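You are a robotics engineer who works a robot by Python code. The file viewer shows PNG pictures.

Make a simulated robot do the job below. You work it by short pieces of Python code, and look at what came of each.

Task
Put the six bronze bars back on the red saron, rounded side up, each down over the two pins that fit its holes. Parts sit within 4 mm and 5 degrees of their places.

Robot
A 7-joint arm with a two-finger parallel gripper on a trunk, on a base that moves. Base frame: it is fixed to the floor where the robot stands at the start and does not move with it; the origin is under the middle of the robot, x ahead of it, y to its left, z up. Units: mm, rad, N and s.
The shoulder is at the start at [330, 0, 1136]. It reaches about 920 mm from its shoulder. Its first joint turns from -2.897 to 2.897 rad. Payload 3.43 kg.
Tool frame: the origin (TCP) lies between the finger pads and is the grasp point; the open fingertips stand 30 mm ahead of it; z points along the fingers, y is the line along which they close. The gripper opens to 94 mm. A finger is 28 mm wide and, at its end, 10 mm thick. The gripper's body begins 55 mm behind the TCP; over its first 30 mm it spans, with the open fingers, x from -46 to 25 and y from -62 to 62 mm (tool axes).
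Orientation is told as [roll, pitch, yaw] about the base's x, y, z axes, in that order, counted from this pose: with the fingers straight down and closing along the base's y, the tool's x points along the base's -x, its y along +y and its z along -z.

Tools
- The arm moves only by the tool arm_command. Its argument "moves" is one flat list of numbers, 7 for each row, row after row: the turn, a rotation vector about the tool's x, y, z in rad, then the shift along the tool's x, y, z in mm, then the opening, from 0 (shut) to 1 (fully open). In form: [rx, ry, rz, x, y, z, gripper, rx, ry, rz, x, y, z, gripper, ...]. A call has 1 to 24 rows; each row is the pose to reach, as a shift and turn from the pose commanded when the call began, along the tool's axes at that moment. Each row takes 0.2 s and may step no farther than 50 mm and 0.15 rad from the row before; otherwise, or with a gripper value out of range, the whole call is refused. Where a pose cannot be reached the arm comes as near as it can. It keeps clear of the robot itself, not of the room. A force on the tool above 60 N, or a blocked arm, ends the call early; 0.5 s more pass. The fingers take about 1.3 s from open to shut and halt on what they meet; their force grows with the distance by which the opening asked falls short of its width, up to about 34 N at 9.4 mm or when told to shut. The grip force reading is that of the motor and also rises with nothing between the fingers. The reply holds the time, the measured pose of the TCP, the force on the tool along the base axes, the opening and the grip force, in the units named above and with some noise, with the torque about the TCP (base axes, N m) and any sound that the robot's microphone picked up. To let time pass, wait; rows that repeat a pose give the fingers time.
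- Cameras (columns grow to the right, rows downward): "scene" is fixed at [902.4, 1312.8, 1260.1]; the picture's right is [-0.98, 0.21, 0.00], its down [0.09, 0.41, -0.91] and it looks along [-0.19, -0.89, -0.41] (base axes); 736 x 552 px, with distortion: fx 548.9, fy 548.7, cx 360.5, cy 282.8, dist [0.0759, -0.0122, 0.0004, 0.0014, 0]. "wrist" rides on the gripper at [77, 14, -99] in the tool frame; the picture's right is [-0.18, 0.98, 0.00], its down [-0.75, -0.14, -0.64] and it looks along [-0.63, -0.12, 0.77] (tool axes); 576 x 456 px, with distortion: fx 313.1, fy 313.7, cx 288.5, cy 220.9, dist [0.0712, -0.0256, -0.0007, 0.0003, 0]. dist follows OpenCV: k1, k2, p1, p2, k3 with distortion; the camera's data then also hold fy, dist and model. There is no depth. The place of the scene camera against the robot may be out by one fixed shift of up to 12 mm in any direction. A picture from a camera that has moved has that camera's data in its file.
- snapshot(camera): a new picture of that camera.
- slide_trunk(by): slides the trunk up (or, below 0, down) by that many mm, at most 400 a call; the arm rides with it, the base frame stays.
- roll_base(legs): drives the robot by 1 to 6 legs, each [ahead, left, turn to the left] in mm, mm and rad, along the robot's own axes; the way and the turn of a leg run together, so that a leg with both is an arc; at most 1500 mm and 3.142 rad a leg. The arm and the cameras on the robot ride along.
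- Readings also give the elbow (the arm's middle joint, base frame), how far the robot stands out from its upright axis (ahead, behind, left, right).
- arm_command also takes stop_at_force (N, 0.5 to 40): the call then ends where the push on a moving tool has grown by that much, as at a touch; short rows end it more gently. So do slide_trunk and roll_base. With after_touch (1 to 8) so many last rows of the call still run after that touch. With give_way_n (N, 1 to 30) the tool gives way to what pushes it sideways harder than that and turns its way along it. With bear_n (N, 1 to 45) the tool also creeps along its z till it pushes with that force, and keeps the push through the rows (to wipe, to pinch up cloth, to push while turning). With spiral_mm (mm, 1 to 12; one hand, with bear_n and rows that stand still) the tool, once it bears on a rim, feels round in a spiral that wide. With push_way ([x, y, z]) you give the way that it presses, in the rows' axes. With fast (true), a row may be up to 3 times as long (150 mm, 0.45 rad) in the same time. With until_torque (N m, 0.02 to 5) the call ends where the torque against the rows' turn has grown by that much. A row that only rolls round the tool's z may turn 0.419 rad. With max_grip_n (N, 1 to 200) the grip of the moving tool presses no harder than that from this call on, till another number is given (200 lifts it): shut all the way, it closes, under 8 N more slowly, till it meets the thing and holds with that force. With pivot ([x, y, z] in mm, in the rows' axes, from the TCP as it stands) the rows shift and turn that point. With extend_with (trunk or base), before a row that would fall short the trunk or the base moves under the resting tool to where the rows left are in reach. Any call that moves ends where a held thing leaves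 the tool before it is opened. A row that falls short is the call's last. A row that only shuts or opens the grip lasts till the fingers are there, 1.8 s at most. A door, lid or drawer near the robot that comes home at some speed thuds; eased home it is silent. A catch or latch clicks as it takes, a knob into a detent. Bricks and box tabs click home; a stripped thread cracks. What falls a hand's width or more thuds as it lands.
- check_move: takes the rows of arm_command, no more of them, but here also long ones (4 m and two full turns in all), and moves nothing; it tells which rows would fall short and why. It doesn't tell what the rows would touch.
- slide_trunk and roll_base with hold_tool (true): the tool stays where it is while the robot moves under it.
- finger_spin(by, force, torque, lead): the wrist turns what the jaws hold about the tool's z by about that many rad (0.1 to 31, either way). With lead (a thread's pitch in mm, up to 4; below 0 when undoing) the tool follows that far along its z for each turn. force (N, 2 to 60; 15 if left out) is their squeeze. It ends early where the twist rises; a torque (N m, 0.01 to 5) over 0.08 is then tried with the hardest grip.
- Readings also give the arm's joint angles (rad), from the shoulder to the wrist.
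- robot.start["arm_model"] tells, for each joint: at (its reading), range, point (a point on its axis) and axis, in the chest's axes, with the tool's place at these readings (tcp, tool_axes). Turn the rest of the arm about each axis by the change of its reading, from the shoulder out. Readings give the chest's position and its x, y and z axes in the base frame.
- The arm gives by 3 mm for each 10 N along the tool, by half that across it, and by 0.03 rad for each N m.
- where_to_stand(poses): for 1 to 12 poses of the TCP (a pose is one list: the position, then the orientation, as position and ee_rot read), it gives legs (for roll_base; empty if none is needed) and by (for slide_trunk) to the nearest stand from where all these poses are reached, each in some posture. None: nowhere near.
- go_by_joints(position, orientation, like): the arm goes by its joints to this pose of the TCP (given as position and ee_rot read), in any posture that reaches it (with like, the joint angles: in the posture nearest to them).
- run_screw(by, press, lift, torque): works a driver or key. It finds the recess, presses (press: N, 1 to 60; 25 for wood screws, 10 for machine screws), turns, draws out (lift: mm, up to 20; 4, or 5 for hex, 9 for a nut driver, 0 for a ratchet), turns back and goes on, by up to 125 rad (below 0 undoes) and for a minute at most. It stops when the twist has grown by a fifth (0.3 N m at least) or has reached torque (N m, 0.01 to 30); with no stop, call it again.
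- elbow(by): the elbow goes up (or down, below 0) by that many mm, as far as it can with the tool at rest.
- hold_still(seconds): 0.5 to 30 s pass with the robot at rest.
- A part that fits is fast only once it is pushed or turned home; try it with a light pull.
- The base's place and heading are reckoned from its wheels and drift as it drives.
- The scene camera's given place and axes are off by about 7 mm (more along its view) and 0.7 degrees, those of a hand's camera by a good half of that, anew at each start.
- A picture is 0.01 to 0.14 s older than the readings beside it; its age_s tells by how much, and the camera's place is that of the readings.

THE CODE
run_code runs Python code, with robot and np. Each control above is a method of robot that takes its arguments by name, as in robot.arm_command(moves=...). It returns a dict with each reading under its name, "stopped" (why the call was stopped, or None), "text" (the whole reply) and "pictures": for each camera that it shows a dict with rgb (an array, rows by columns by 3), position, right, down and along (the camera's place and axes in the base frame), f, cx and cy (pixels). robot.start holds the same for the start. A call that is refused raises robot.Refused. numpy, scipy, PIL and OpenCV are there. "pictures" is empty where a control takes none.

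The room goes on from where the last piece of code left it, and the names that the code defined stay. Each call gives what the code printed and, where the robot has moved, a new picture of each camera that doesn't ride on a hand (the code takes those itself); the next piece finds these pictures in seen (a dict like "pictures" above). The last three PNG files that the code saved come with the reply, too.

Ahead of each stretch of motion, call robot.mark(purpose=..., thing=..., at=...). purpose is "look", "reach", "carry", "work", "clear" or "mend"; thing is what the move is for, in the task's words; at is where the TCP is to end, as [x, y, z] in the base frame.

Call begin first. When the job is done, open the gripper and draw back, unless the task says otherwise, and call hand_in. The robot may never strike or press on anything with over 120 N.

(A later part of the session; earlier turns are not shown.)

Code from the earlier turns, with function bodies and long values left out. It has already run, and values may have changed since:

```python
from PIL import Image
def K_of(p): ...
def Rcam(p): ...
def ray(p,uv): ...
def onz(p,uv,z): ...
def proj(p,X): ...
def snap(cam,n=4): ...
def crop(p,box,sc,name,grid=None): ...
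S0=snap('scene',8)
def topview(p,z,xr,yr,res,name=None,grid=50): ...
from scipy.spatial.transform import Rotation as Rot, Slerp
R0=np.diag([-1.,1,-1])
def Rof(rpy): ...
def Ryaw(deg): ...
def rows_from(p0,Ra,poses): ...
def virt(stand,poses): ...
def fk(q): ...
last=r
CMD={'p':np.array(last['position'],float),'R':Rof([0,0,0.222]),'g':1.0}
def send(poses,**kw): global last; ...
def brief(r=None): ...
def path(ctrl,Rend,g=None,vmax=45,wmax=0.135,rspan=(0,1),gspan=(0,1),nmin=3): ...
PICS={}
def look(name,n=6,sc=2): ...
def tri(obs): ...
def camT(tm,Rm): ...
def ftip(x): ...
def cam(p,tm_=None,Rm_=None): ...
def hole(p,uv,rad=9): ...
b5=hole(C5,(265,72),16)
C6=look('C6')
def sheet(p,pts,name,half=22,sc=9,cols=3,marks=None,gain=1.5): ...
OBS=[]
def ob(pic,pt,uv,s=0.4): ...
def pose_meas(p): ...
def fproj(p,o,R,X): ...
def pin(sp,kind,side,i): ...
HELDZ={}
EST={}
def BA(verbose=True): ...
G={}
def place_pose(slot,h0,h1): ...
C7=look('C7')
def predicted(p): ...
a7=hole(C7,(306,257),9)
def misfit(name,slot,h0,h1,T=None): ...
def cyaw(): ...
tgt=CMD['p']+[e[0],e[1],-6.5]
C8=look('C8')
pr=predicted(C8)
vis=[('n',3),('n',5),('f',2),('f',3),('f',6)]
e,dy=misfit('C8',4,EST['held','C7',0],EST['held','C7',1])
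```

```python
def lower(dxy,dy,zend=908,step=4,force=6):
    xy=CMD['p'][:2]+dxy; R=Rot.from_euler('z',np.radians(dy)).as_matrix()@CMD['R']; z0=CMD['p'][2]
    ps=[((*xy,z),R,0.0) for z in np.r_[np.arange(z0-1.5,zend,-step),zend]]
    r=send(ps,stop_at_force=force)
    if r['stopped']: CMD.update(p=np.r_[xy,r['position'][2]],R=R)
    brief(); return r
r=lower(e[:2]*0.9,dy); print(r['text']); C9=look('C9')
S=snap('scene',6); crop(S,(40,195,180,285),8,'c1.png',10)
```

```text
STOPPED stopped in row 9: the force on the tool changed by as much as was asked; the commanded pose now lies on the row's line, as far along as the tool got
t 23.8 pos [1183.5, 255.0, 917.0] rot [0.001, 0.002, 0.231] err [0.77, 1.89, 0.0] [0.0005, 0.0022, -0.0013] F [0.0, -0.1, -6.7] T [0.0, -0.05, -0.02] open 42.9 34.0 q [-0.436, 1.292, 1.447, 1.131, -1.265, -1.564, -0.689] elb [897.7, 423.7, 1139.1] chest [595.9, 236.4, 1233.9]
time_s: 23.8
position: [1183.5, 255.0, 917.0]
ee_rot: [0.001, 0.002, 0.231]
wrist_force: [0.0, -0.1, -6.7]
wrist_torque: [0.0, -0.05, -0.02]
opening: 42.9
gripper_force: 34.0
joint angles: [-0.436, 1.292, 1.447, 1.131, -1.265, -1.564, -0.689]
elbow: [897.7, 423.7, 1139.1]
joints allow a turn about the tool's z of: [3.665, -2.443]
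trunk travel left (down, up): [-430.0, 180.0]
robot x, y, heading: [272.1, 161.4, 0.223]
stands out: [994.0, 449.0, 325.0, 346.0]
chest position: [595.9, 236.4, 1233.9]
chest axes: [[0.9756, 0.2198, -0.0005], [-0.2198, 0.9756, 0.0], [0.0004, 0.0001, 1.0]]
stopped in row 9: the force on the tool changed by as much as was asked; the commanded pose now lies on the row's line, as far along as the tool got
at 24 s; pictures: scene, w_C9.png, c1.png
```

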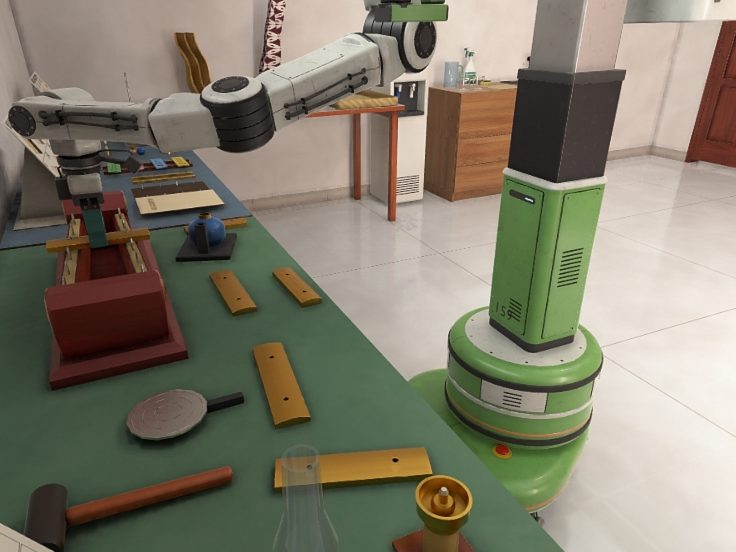

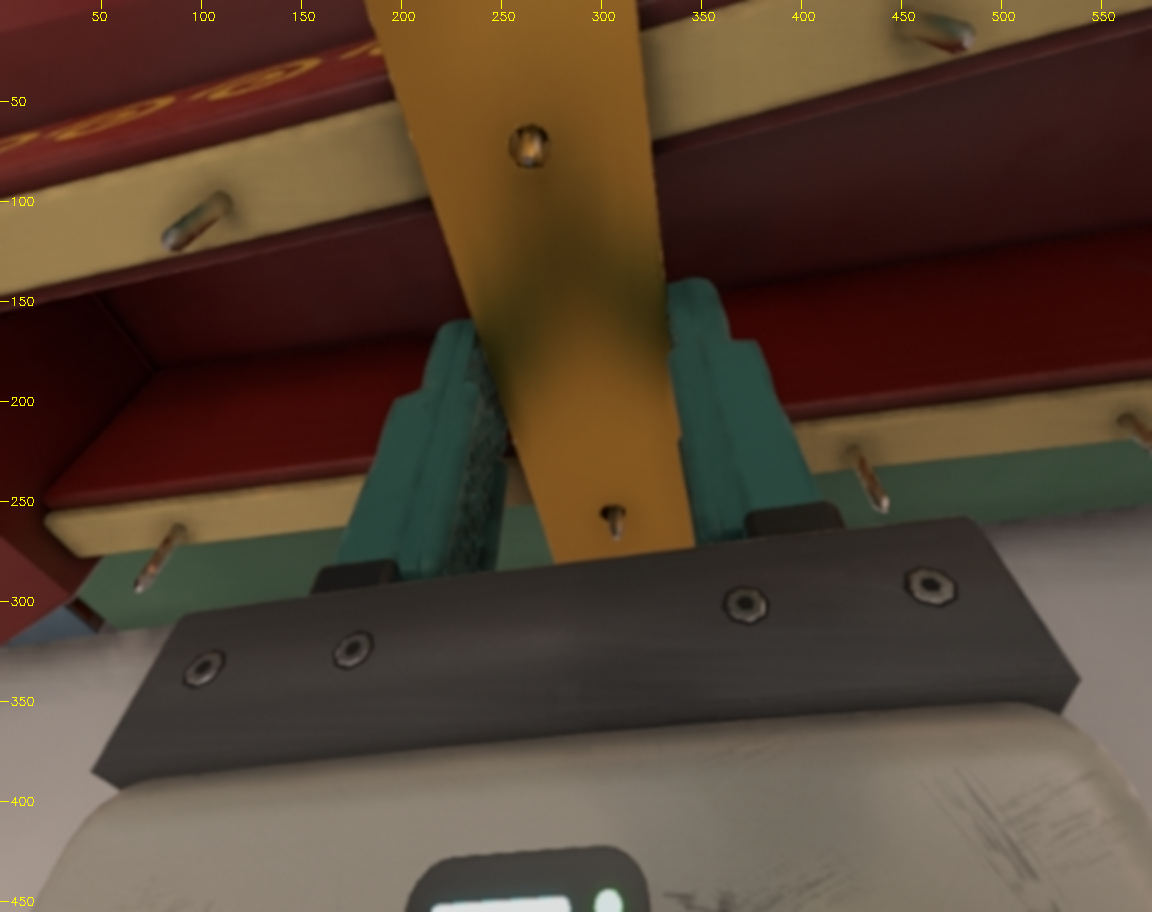

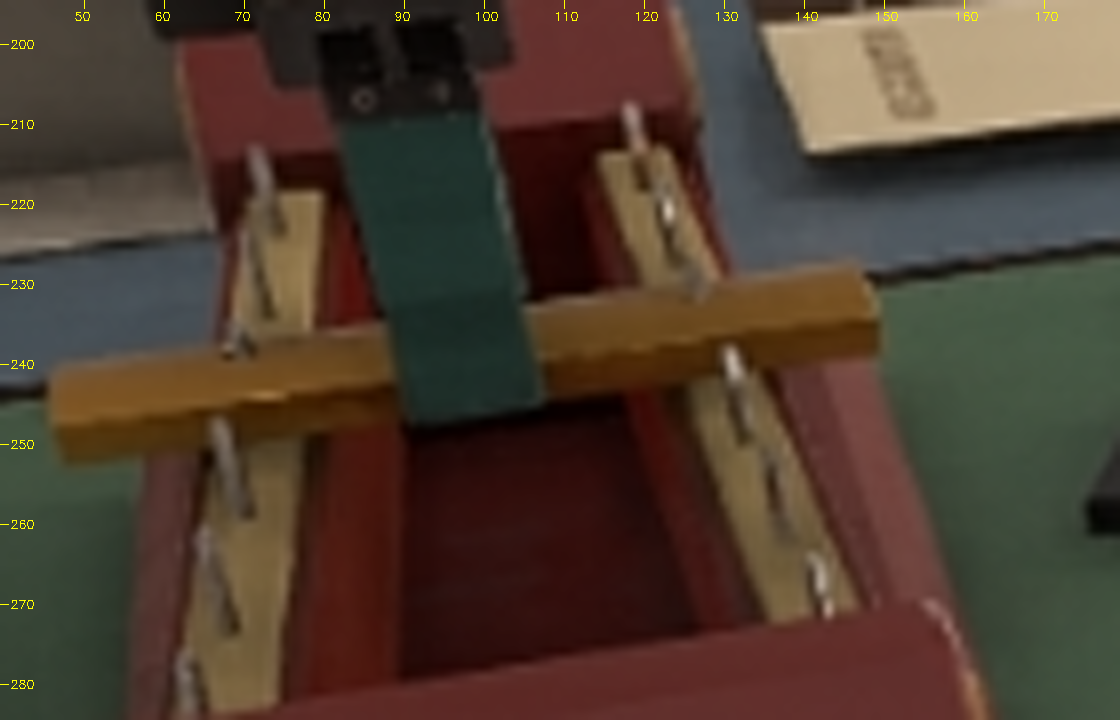

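```python
TCm=camT(G['tm'],G['Rm'])
def onplane(p,uv,n,d):
    r_=ray(p,uv); o=np.array(p['position']); n=np.array(n,float); return o+r_*((d-o@n)/(r_@n))[:,None]
print('right finger',onplane(TCm,[(390.3,131),(413,130),(430.5,156),(449,158),(472,190),(512,238)],[1,0,0],13.7))
print('left finger',onplane(TCm,[(188.3,168),(172,171),(154,201),(137,209),(91,291)],[1,0,0],13.7))
def camB(n):
    p,o,C=G['cams'][n]; q=dict(PICS.get(n,S0)); q.update(position=o,right=C[:,0],down=C[:,1],along=C[:,2]); return q
sp=EST['saron']; U=np.array([np.cos(sp[2]),np.sin(sp[2]),0]); Vv=np.array([-U[1],U[0],0]); O=np.r_[sp[:2],0]
def sar(X): return np.c_[(X-O)@U,(X-O)@Vv,X[:,2]]
print('rail ends',sar(onz(camB('C6'),[(457,43),(455,71),(436,191),(436,206)],884.5)),sar(onz(camB('C7'),[(45,226),(60,245)],884.5)), 'slot1 v',2.5*sp[3])
for u_ in (65,70,75):
  print(u_,'big scroll far',sar(onplane(camB('C6'),[(440,218),(487,236),(524,231)],U,O@U+u_)),'near',sar(onplane(camB('C6'),[(470,37),(541,37),(575,30)],U,O@U-u_)))
crop(C6,(400,0,576,260),4,'c1.png',20); crop(C7,(0,90,140,310),5,'c2.png',20)
a_=np.array(Image.open('c1.png')).astype(float); Image.fromarray((255*(a_/255)**0.6).astype(np.uint8)).save('c1.png')
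a_=np.array(Image.open('c2.png')).astype(float); Image.fromarray((255*(a_/255)**0.6).astype(np.uint8)).save('c2.png')
```

```text
right finger [[ 13.7   47.38  30.73]
 [ 13.7   56.1   27.79]
 [ 13.7   55.84   4.93]
 [ 13.7   61.05   1.48]
 [ 13.7   60.39 -18.82]
 [ 13.7   60.75 -40.9 ]]
left finger [[ 13.7  -47.16  29.45]
 [ 13.7  -55.27  29.16]
 [ 13.7  -56.04   5.22]
 [ 13.7  -62.     1.17]
 [ 13.7  -60.35 -40.38]]
rail ends [[-67.04 207.34 884.5 ]
 [-50.39 208.64 884.5 ]
 [ 46.57 207.05 884.5 ]
 [ 63.43 208.7  884.5 ]] [[  30.26 -204.52  884.5 ]
 [  48.08 -206.22  884.5 ]] slot1 v 169.7374695882237
65 big scroll far [[ 65.   207.1  899.15]
 [ 65.   231.6  927.04]
 [ 65.   257.49 926.76]] near [[-65.   220.61 871.05]
 [-65.   245.67 901.72]
 [-65.   262.4  902.45]]
70 big scroll far [[ 70.   209.5  893.76]
 [ 70.   234.62 922.36]
 [ 70.   261.17 922.07]] near [[-70.   212.53 889.04]
 [-70.   235.72 917.42]
 [-70.   251.2  918.09]]
75 big scroll far [[ 75.   211.9  888.37]
 [ 75.   237.64 917.67]
 [ 75.   264.84 917.38]] near [[-75.   204.46 907.03]
 [-75.   225.76 933.12]
 [-75.   239.99 933.73]]
at 24 s; pictures: c1.png, c2.png
```

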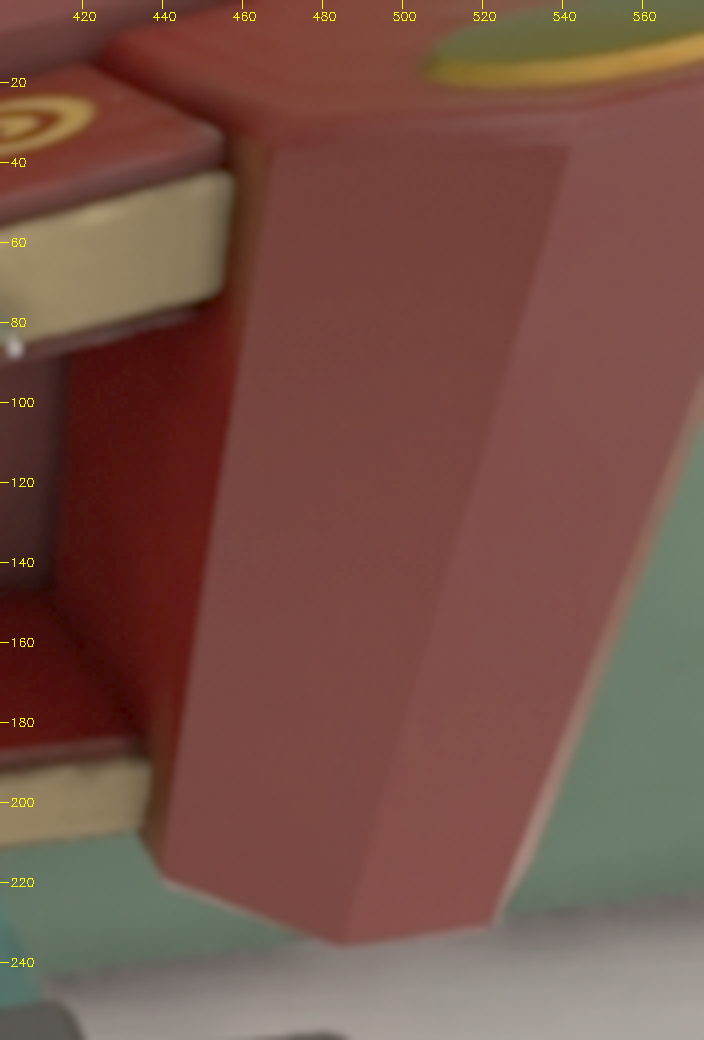

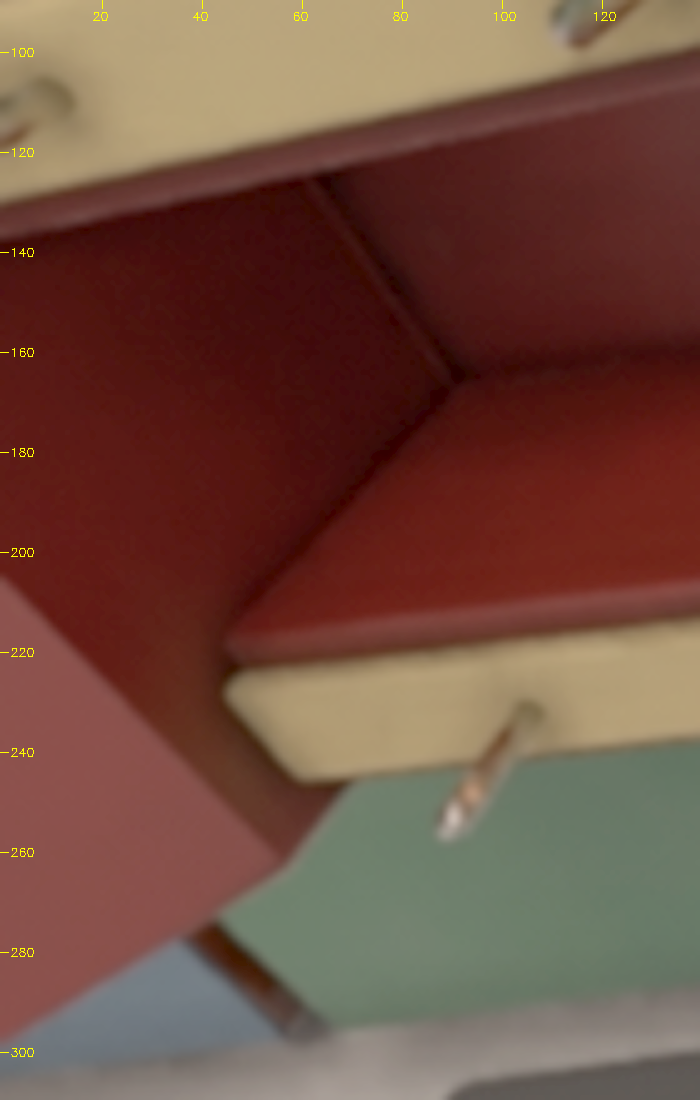

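```python
SC=camB('S'); SC['rgb']=S0['rgb']
for z in (781,790,800): print(z,'handle end',onz(SC,[(243,402),(241,392)],z).ravel(),'mallet',onz(SC,[(231,472)],z+10))
topview(SC,786,(600,1250),(-250,1050),1.0,'c1.png',50)
for z in (850,900,950,1000): print(z,'burner rim',onz(SC,[(443,493),(443,475)],z).ravel(),'glass',onz(SC,[(300,458),(300,444)],z).ravel(),'pot top',onz(SC,[(204.5,214),(200,223)],z).ravel())
crop(S0,(250,430,500,552),5,'c2.png',20)
```

```text
781 handle end [930.11 673.49 781.   932.74 649.32 781.  ] mallet [[943.8  815.91 791.  ]]
790 handle end [929.4  685.63 790.   931.98 661.91 790.  ] mallet [[942.81 825.6  800.  ]]
800 handle end [928.61 699.11 800.   931.13 675.9  800.  ] mallet [[941.71 836.36 810.  ]]
850 burner rim [736.   949.86 850.   728.2  927.91 850.  ] glass [866.91 874.9  850.   864.8  853.91 850.  ] pot top [1006.44   10.75  850.   1013.23   76.14  850.  ]
900 burner rim [754.8  995.18 900.   747.94 975.87 900.  ] glass [869.91 929.26 900.   868.06 910.8  900.  ] pot top [992.61 169.38 900.   998.58 226.88 900.  ]
950 burner rim [ 773.59 1040.49  950.    767.68 1023.84  950.  ] glass [872.92 983.62 950.   871.31 967.69 950.  ] pot top [978.77 328.01 950.   983.93 377.62 950.  ]
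1000 burner rim [ 792.39 1085.81 1000.    787.41 1071.8  1000.  ] glass [ 875.92 1037.98 1000.    874.57 1024.59 1000.  ] pot top [ 964.94  486.64 1000.    969.27  528.37 1000.  ]
at 24 s; pictures: c1.png, c2.png
```

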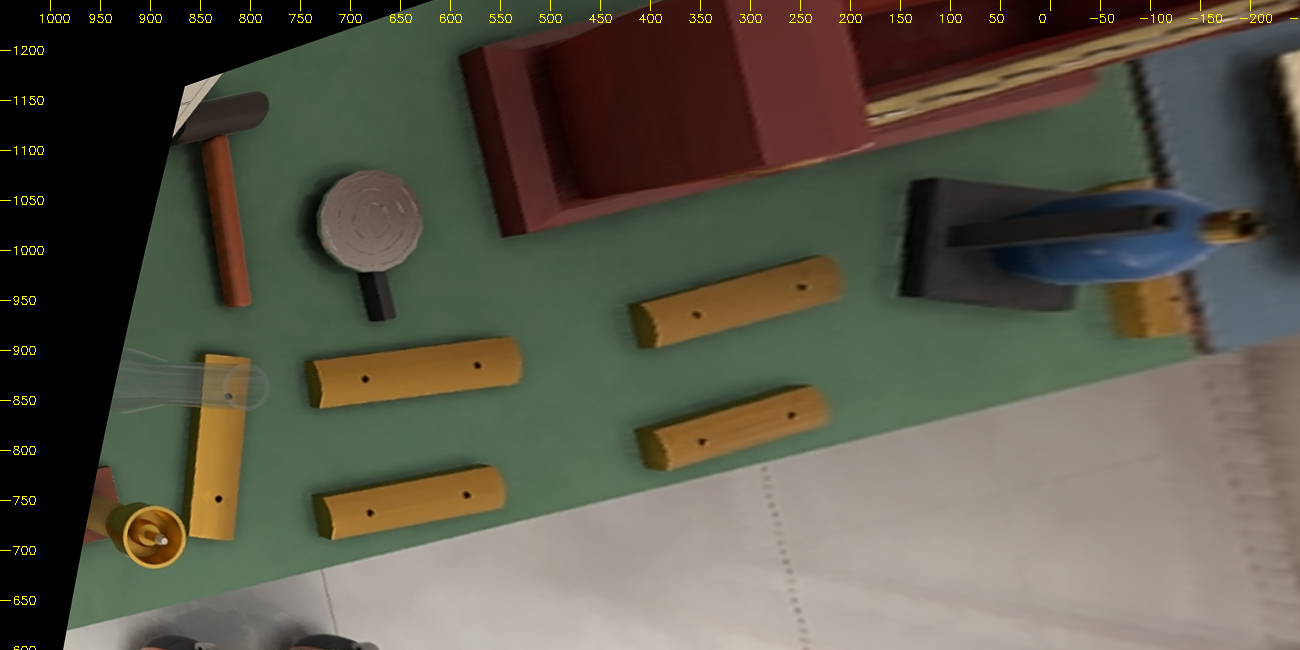

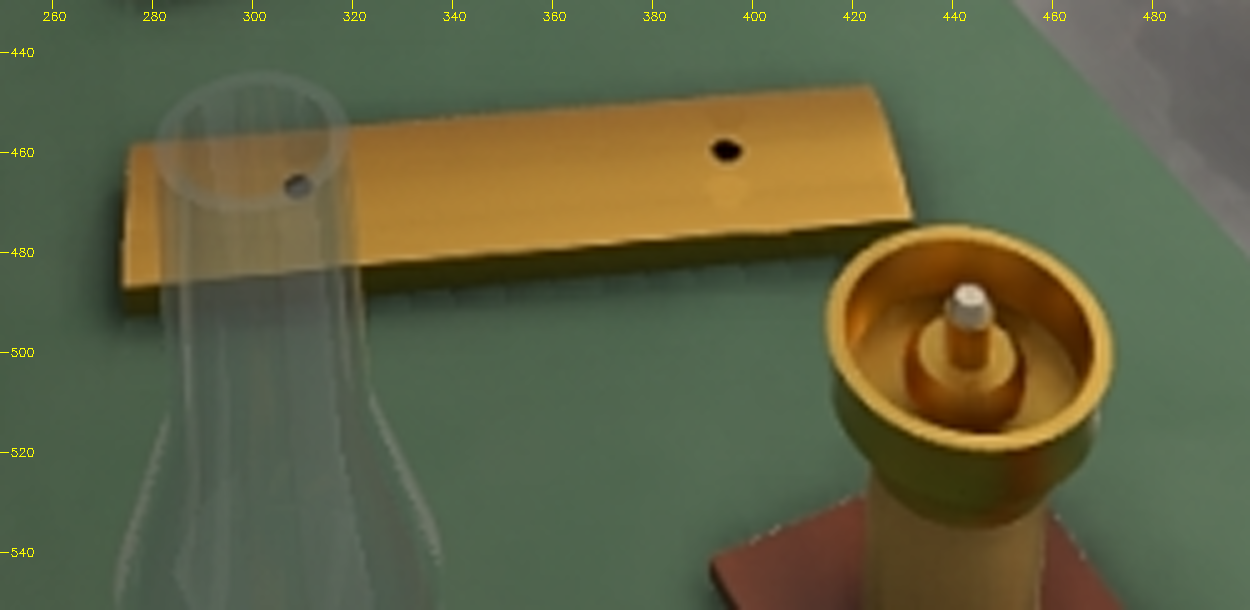

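```python
def release(extra=10,down=1.5,shift=0,up=32):
    g=(last['opening']+extra)/94; p=CMD['p']-[0,0,down]; R=CMD['R']; p2=p+Vv*shift
    robot.mark(purpose='clear',thing='bronze bar',at=[float(x) for x in p2+[0,0,up]])
    ps=[(p,R,0.0),(p,R,g)]+[(p2+[0,0,z],R,g) for z in (4,16,up)]
    send(ps); brief()
release(); look('C10')
robot.mark(purpose='reach',thing='bronze bar',at=[878,635.4,812])
ps=path([CMD['p']+[-10,10,110],(930,560,1060),(878.1,635.4,950),(878.1,635.4,830)],Ryaw(-83),g=0.70,rspan=(0.05,0.85))
print(len(ps),robot.check_move(moves=rows_from(CMD['p'],CMD['R'],ps))['text']); print(sar(np.array([p[0] for p in ps])).round())
send(ps); brief(); B1=look('B1')
```

```text
t 25.5 pos [1184.1, 254.0, 947.5] rot [0.001, 0.002, 0.231] err [1.37, 0.89, 0.0] [0.0005, 0.0022, -0.0013] F [-0.4, 0.3, -0.1] T [0.03, -0.03, 0.0] open 53.0 0.1 q [-0.44, 1.325, 1.414, 1.155, -1.281, -1.613, -0.7] elb [903.0, 429.7, 1147.8] chest [595.6, 236.3, 1234.0]
18 every row is in reach
[[   0.  -31.  962.]
 [  -8.  -14.  984.]
 [ -26.   21. 1004.]
 [ -43.   58. 1015.]
 [ -59.   92. 1021.]
 [ -74.  122. 1023.]
 [ -88.  151. 1023.]
 [-101.  180. 1021.]
 [-114.  208. 1017.]
 [-128.  236. 1011.]
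 [-141.  265. 1003.]
 [-155.  295.  991.]
 [-169.  327.  974.]
 [-184.  360.  948.]
 [-196.  386.  915.]
 [-202.  403.  874.]
 [-204.  407.  845.]
 [-204.  408.  830.]]
t 29.6 pos [877.4, 635.2, 830.8] rot [0.0, -0.003, -1.448] err [-0.7, -0.2, 0.8] [-0.003, -0.0004, 0.0006] F [0.3, -0.8, -0.6] T [-0.02, 0.0, -0.03] open 66.1 0.0 q [-1.562, 1.222, 1.714, 1.471, -1.234, -1.401, 1.709] elb [558.7, 580.6, 1105.1] chest [595.5, 236.5, 1233.4]
at 30 s; pictures: scene, w_C10.png, w_B1.png
```

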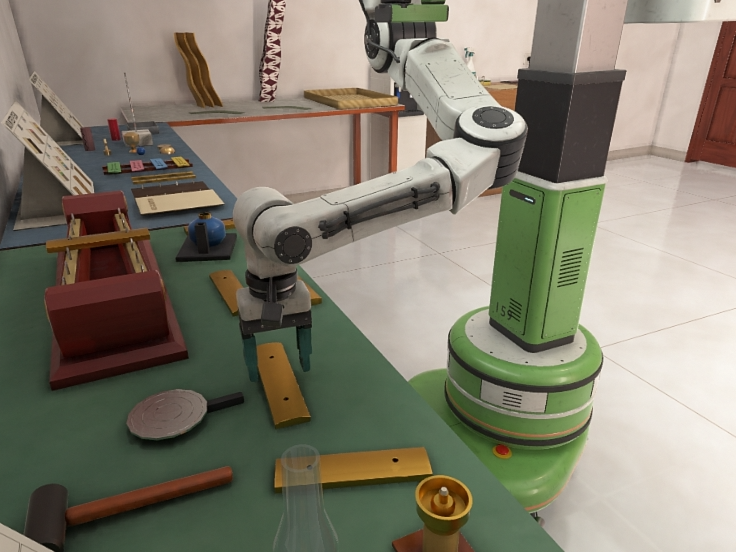

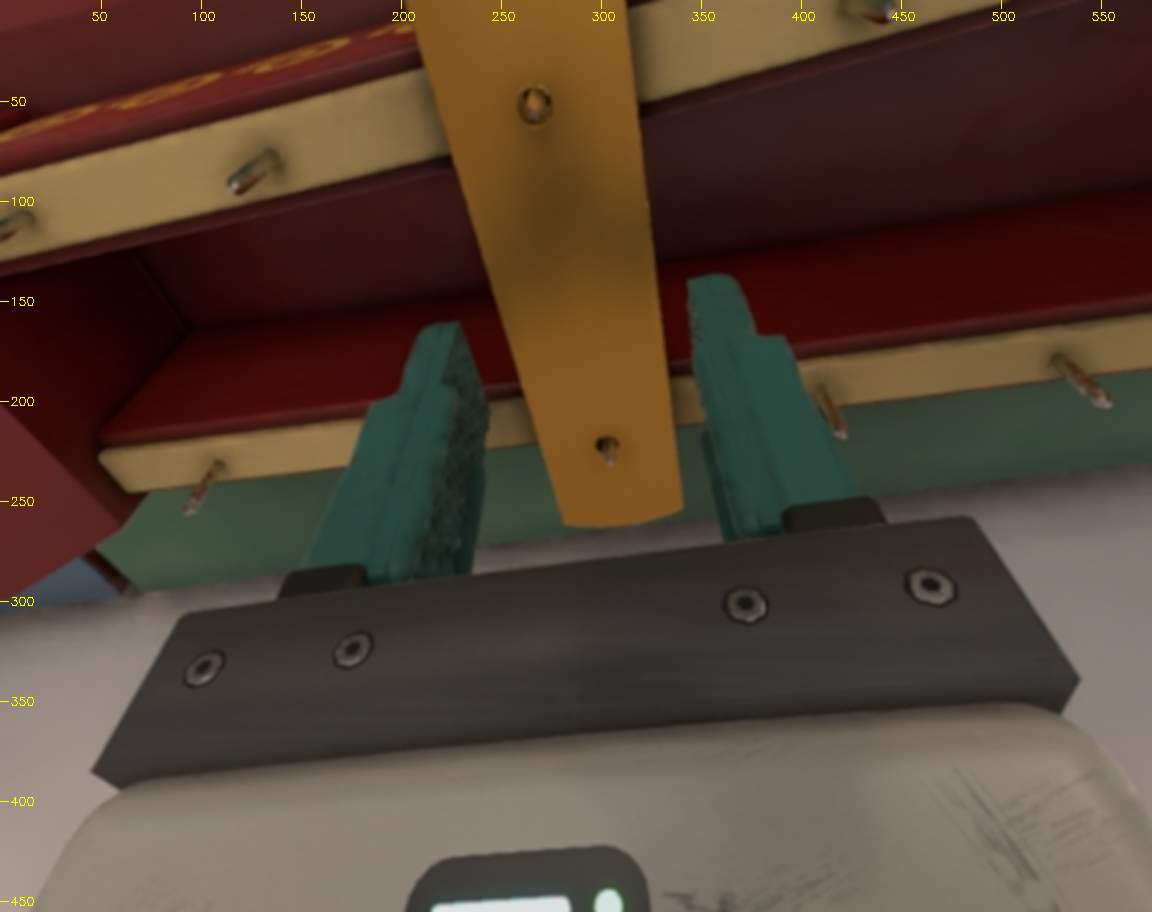

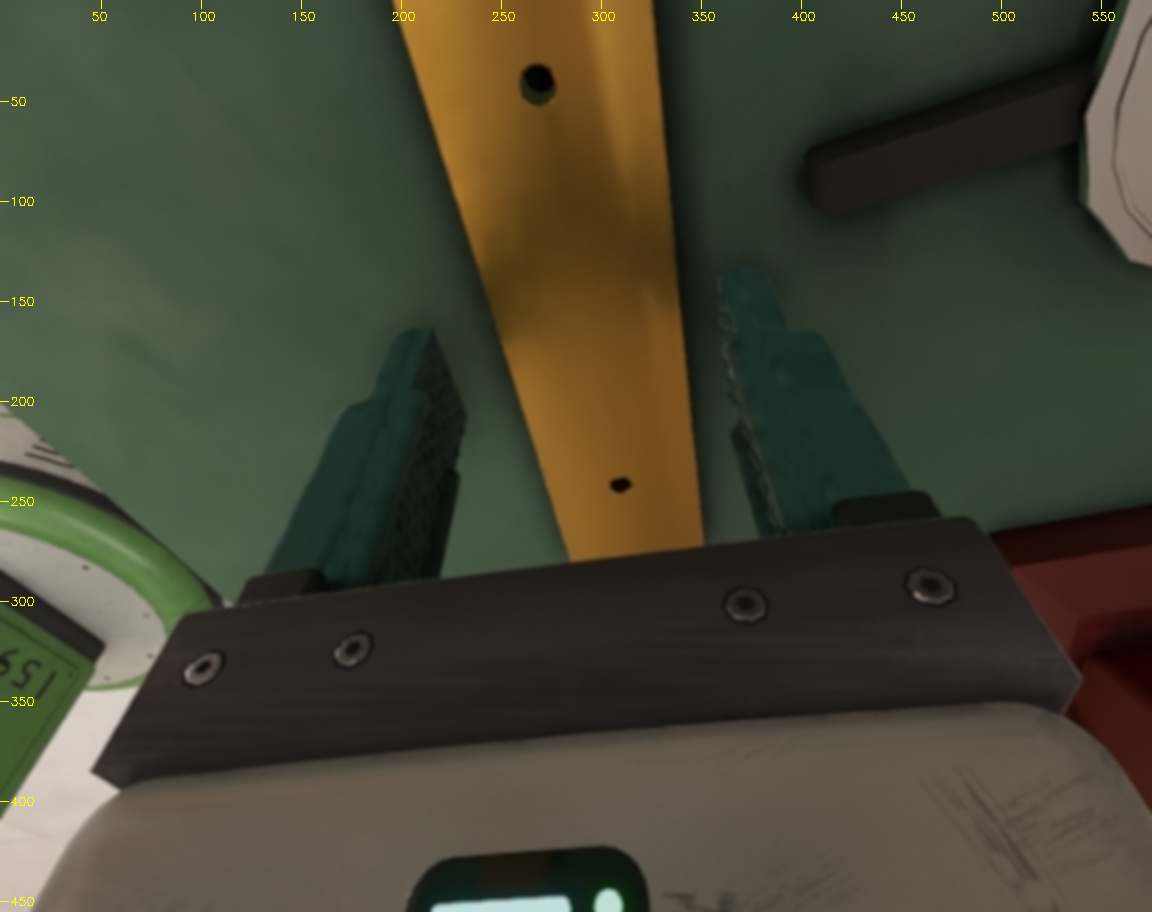

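```python
def camN(p):
    t,R=pose_meas(p); C=R@G['Rm']; q=dict(p); q.update(position=t+R@G['tm'],right=C[:,0],down=C[:,1],along=C[:,2]); return q
def locate(name,bar,far,near,z=792):
    p=PICS[name]; a=hole(p,far,9); b=hole(p,near,15); P=onz(camN(p),[a[0],b[0]],z); d=P[0]-P[1]
    ob(name,bar+'0',a[0]); ob(name,bar+'1',b[0])
    yaw=np.degrees(np.arctan2(d[1],d[0])); print(a,b,P.mean(0),'spacing',np.linalg.norm(d).round(1),'yaw',yaw.round(2)); return P.mean(0),yaw
def grasp(c,yaw,z=811.8):
    robot.mark(purpose='reach',thing='bronze bar',at=[float(c[0]),float(c[1]),z])
    R=Ryaw(yaw); g=CMD['g']; z0=CMD['p'][2]
    ps=[((c[0],c[1],z+(z0-z)*f),R,g) for f in (0.65,0.25,0.05,0)]+[((c[0],c[1],z),R,0.0)]
    send(ps); brief()
c,yaw=locate('B1','B',(310,242),(268.5,42),791)
assert np.linalg.norm(c[:2]-CMD['p'][:2])<6 and abs(yaw-cyaw())<3
grasp(c,yaw); B2=look('B2')
```

```text
(array([309.88, 242.08]), array([ 7.1, 10.1])) (array([268.29,  42.05]), array([17.7, 20.7])) [878.48 635.73 791.  ] spacing 111.0 yaw -82.92
t 32.3 pos [878.5, 637.8, 812.1] rot [0.0, -0.003, -1.448] err [0.02, 2.07, 0.3] [-0.003, -0.0004, -0.0007] F [-1.5, -0.5, -0.5] T [-0.16, -0.1, -0.05] open 47.9 34.0 q [-1.555, 1.194, 1.724, 1.438, -1.213, -1.377, 1.724] elb [560.0, 577.2, 1089.1] chest [595.5, 236.5, 1233.4]
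at 32 s; pictures: scene, w_B2.png
```

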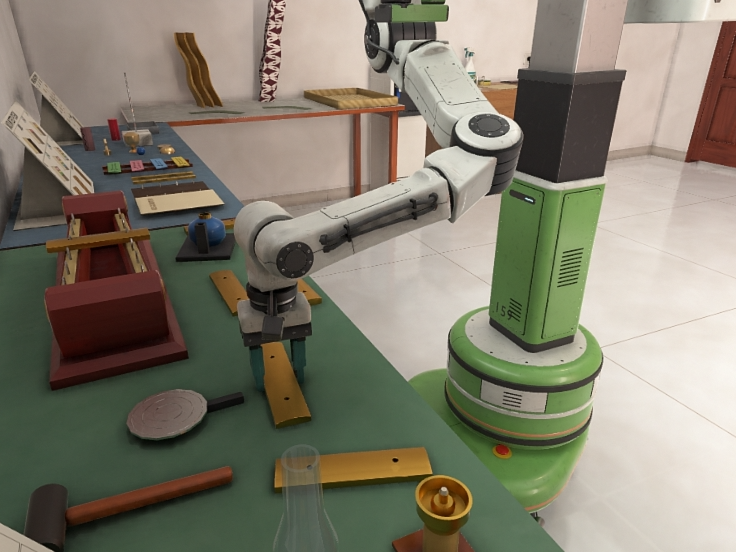

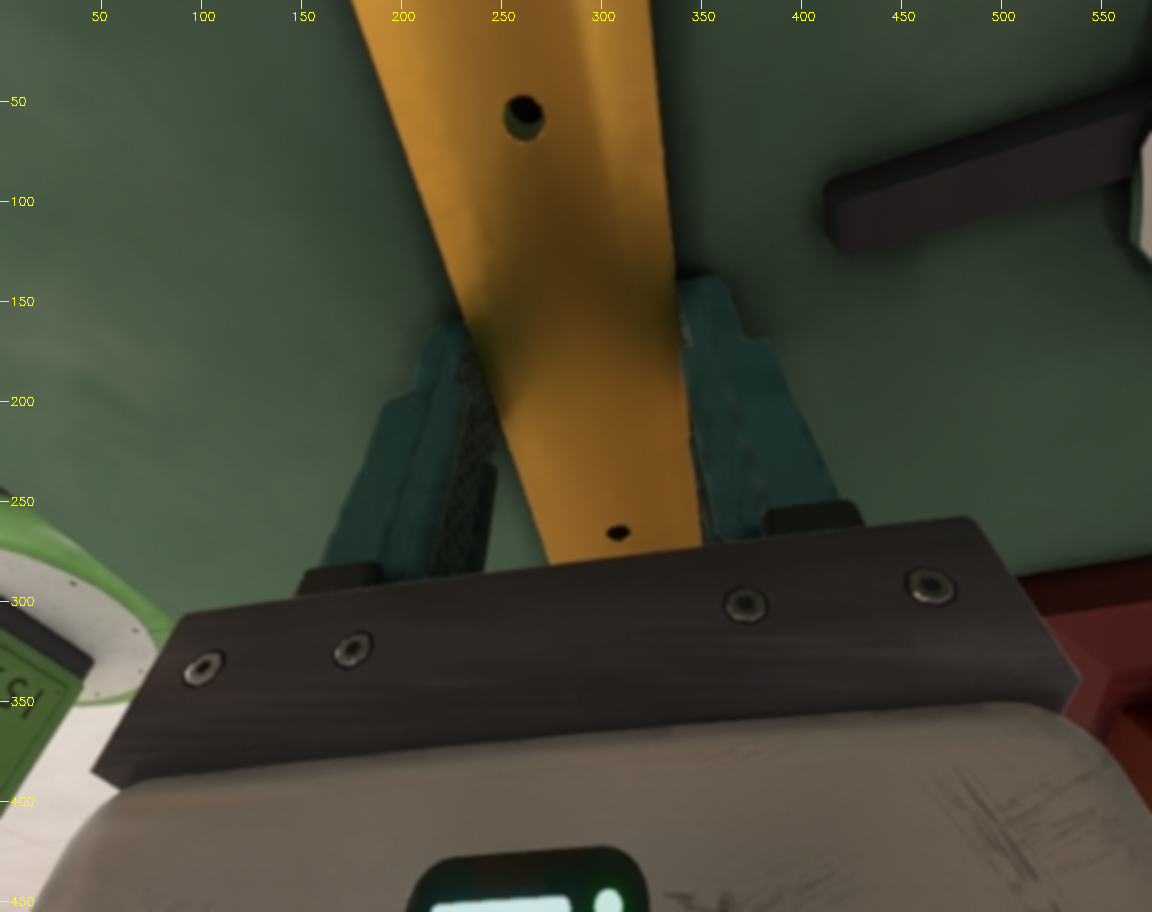

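```python
def spacing(slot): return np.linalg.norm(pin(EST['saron'],'foot','n',slot)-pin(EST['saron'],'foot','f',slot))
def inhand(name,slot,far,near):
    p=PICS[name]; a=hole(p,far,8); b=hole(p,near,16); T=camT(G['tm'],G['Rm'])
    zs=np.arange(10,30,0.05); L=[np.linalg.norm(np.diff(onz(T,[a[0],b[0]],z),axis=0)) for z in zs]
    z=np.interp(spacing(slot),L,zs); H=onz(T,[a[0],b[0]],z); print('in hand',a,b,H.ravel()); return H
def clearance(ps,L=200,W=68):
    """least height of bar underside over saron parts and pot that lie below it"""
    gx,gy=np.meshgrid(np.linspace(-L/2-3,L/2+3,21),np.linspace(-W/2,W/2,7)); pts=np.c_[gx.ravel(),gy.ravel(),np.full(gx.size,31.5)]
    out=[]
    for p,R,g in ps:
        X=np.array(p)+pts@R.T; s=sar(X); h=np.full(len(s),795.); av=np.abs(s[:,1])
        h[(np.abs(s[:,0])<105)&(av<215)]=907
        m=(np.abs(s[:,0])<80)&(av>=207)&(av<295); h[m]=np.minimum(926,895+(av[m]-207)*1.2)
        h[np.hypot(X[:,0]-1003,X[:,1]-60)<75]=885
        out.append(round((X[:,2]-h).min()))
    return out
H=inhand('B2',1,(309,266),(261.5,58))
xy,yaw=place_pose(1,*H); print(xy,yaw)
ps=path([CMD['p']+[0,0,170],(960,540,1030),(*(xy-Vv[:2]*12),1035),(*xy,946)],Ryaw(yaw),rspan=(0.12,0.85),vmax=40)
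print(len(ps),robot.check_move(moves=rows_from(CMD['p'],CMD['R'],ps))['text'],clearance(ps))
assert min(clearance(ps)[2:-2])>15
robot.mark(purpose='carry',thing='bronze bar',at=[float(xy[0]),float(xy[1]),916])
send(ps); brief(); B3=look('B3')
pr=predicted(B3); vis=[('n',2),('n',3),('f',2),('f',3),('f',4)]
print({k:v.round(1).tolist() for k,v in pr.items() if k[1:] in vis})
sheet(B3,[(pr['foot',s,i]+pr['tip',s,i])/2 for s,i in vis]+[(262,58)],'c2.png',half=28,sc=8,marks=list(pr.values()))
S=snap('scene',6); crop(S,(20,225,190,310),7,'c1.png',10)
```

```text
in hand (array([308.72, 266.07]), array([ 7.1, 11. ])) (array([261.33,  58.65]), array([19.9, 22.7])) [-57.61  -0.08  21.95  54.4   -0.47  21.95]
[1130.89  451.8 ] 13.316640135249324
18 every row is in reach [-2, 24, 62, 92, 114, 130, 144, 24, 33, 40, 45, 49, 51, 50, 43, 43, 20, 8]
t 36.5 pos [1131.2, 452.3, 946.7] rot [-0.002, 0.002, 0.231] err [0.31, 0.5, 0.7] [-0.0024, 0.0015, -0.0014] F [-0.4, 0.3, -7.8] T [0.02, 0.05, 0.0] open 47.9 34.5 q [-0.819, 1.304, 1.4, 1.208, -1.265, -1.632, -0.367] elb [807.0, 524.8, 1142.8] chest [595.9, 236.5, 1233.8]
{('foot', 'n', 2): [131.1, 72.2], ('foot', 'n', 3): [8.3, 102.9], ('foot', 'f', 2): [210.7, 233.9], ('foot', 'f', 3): [118.8, 244.8], ('foot', 'f', 4): [29.3, 255.5], ('tip', 'n', 2): [113.4, 85.3], ('tip', 'n', 3): [-21.4, 118.5], ('tip', 'f', 2): [204.7, 254.4], ('tip', 'f', 3): [106.0, 265.8], ('tip', 'f', 4): [10.2, 276.9]}
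at 37 s; pictures: scene, w_B3.png, c2.png, c1.png
```

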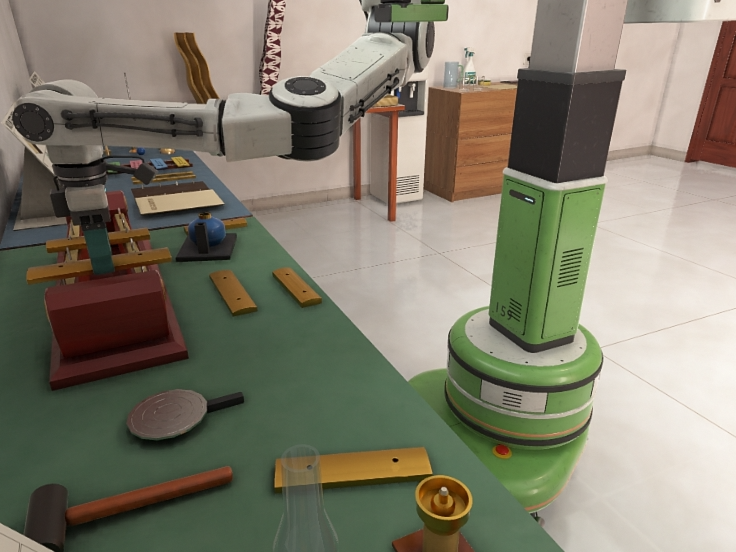

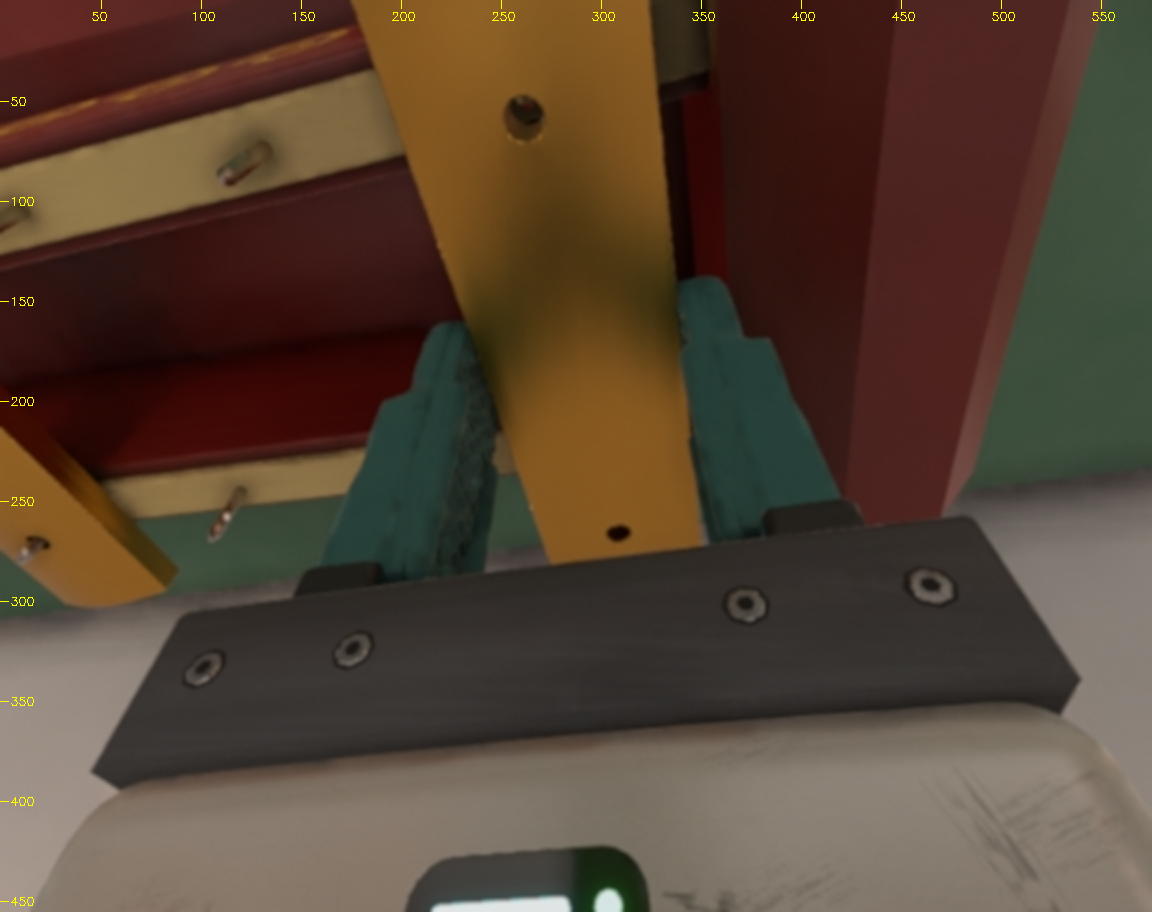

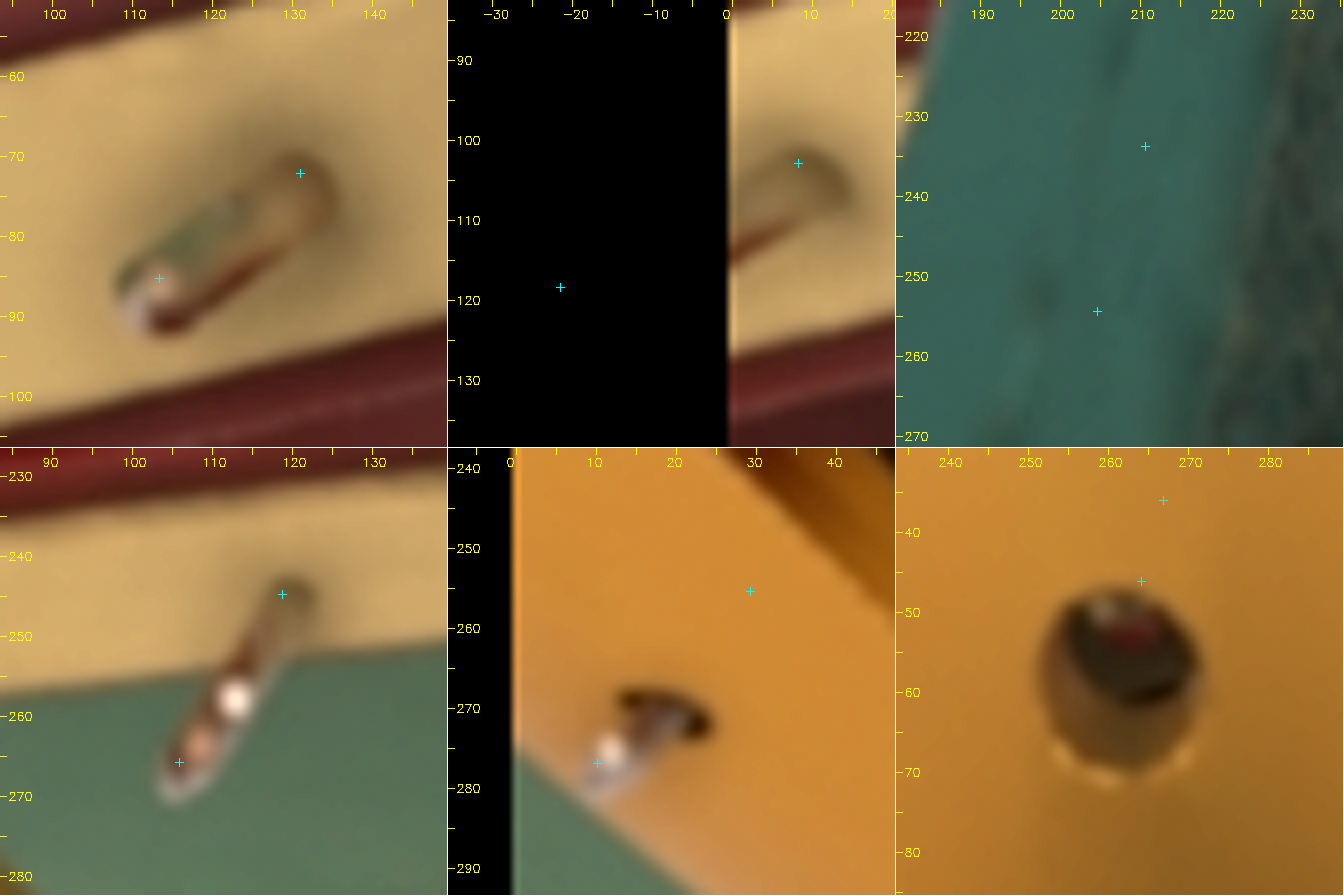

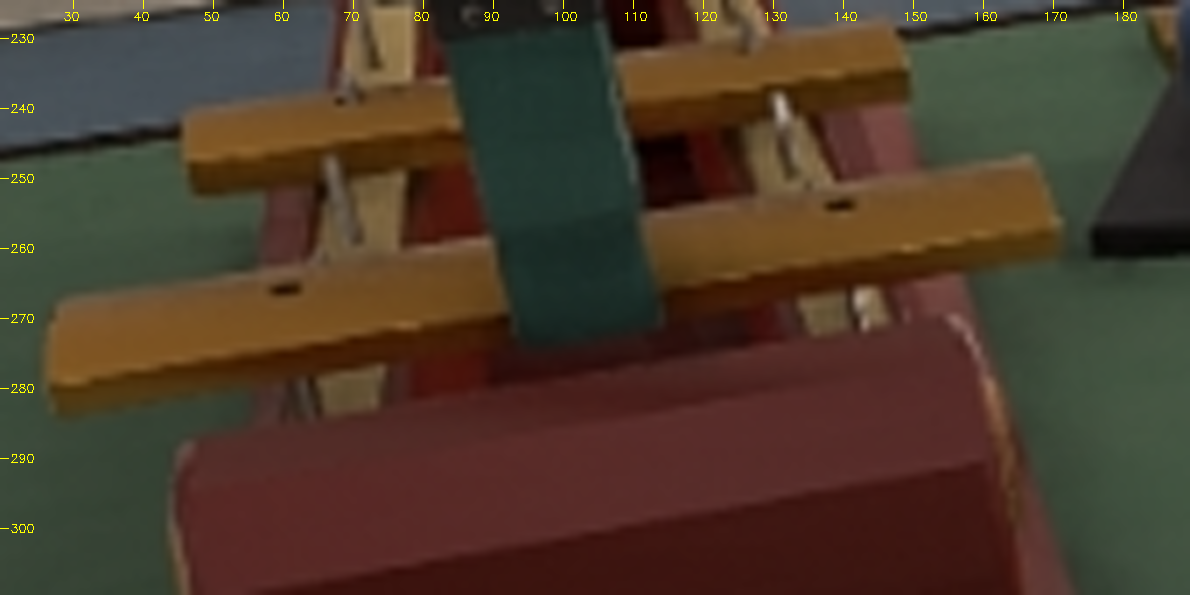

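```python
def addpins(name,d):
    for (s_,i),(f_,t_) in d.items():
        if f_: ob(name,('foot',s_,i),f_,.6)
        if t_: ob(name,('tip',s_,i),t_,.6)
def addheld(name,far,near,z,sf=None,sn=None):
    ob(name,('held',name,0),far); ob(name,('held',name,1),near); HELDZ[name]=z
    if sf: ob('S',('held',name,0),sf,.5)
    if sn: ob('S',('held',name,1),sn,.5)
addpins('B3',{('n',2):((130.2,75.2),(113.8,87.4)),('n',3):((9.0,106.3),None),('f',3):((119.7,245.3),(106.8,267.3)),('f',4):(None,(11.7,277.6))})
print(hole(B3,(309,266),8),hole(B3,(261.5,58),16))
addheld('B3',hole(B3,(309,266),8)[0],(261.4,58.6),21.5,(60.5,265.7),(139.6,253.7))
BA(); print(EST['held','B3',0],EST['held','B3',1],EST['pic','B3']); e,dy=misfit('B3',1,EST['held','B3',0],EST['held','B3',1])
print('scroll foot edge',sar(onz(camB('B3'),[(360,10),(363,130)],893)))
```

```text
(array([308.78, 266.2 ]), array([ 7.5, 11.3])) (array([261.27,  58.44]), array([19.6, 23. ]))
cost 88.2 dof 153
scene [-10.3   12.71   4.16  12.99  -8.66   5.96] +- [2.63 1.68 2.38 2.37 2.72 2.2 ]
mount [  80.85   14.83 -102.09    2.59   -0.38    8.31] +- [0.46 0.37 0.54 1.26 1.61 1.94]
saron [1172.36  286.85    0.24   67.83   99.22    5.13  884.58   19.89   -0.  ] +- [0.55 0.43 0.   0.17 0.29 0.1  0.66 0.19 0.06]
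ztop [791.56] +- [0.94]
saron angle 13.47 spacings [np.float64(112.0), np.float64(106.9), np.float64(101.8), np.float64(96.7), np.float64(91.5), np.float64(86.4)]
A [804.11 832.43 791.54] 102.0 -5.4
B [878.38 635.05 790.56] 111.9 -83.0
C [748.61 641.34 792.23] 97.0 -79.6
D [948.96 312.32 791.56] 107.5 -75.3
E [822.79 314.61 791.56] 91.8 -73.6
big [('C7', ('foot', 'n', 3), [-1.6, -1.0]), ('C7', ('tip', 'n', 5), [-0.8, 1.2]), ('C8', ('foot', 'n', 3), [-1.1, -0.5]), ('C8', ('tip', 'n', 3), [1.1, 1.1]), ('C8', ('tip', 'n', 5), [-1.1, 1.0])]
[-57.4   -0.05  21.62] [54.49 -0.25 21.48] [-0.61  0.12  0.13 -0.01 -0.29 -1.88]
pin-hole far [ 1.3  -0.06 -7.8 ] near [ 1.32 -0.71 -8.29] dyaw 0.33 tcp [1130.18  452.1   946.57]
scroll foot edge [[-58.93 210.42 893.  ]
 [ -7.55 209.63 893.  ]]
at 37 s; pictures: none, as the robot has not moved
```

```python
r=lower(e[:2]*0.9,dy*0.9); B4=look('B4')
S=snap('scene',6); crop(S,(20,225,190,310),7,'c1.png',10)
```

```text
STOPPED stopped in row 10: the force on the tool changed by as much as was asked; the commanded pose now lies on the row's line, as far along as the tool got
t 39.0 pos [1132.0, 453.0, 916.5] rot [-0.005, 0.004, 0.235] err [-0.06, 1.55, 0.0] [-0.0058, 0.0027, -0.0026] F [0.2, 0.0, -7.6] T [0.02, 0.01, 0.01] open 47.9 33.6 q [-0.812, 1.26, 1.41, 1.178, -1.227, -1.593, -0.351] elb [806.6, 519.6, 1128.7] chest [595.8, 236.5, 1233.8]
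at 39 s; pictures: scene, w_B4.png, c1.png
```

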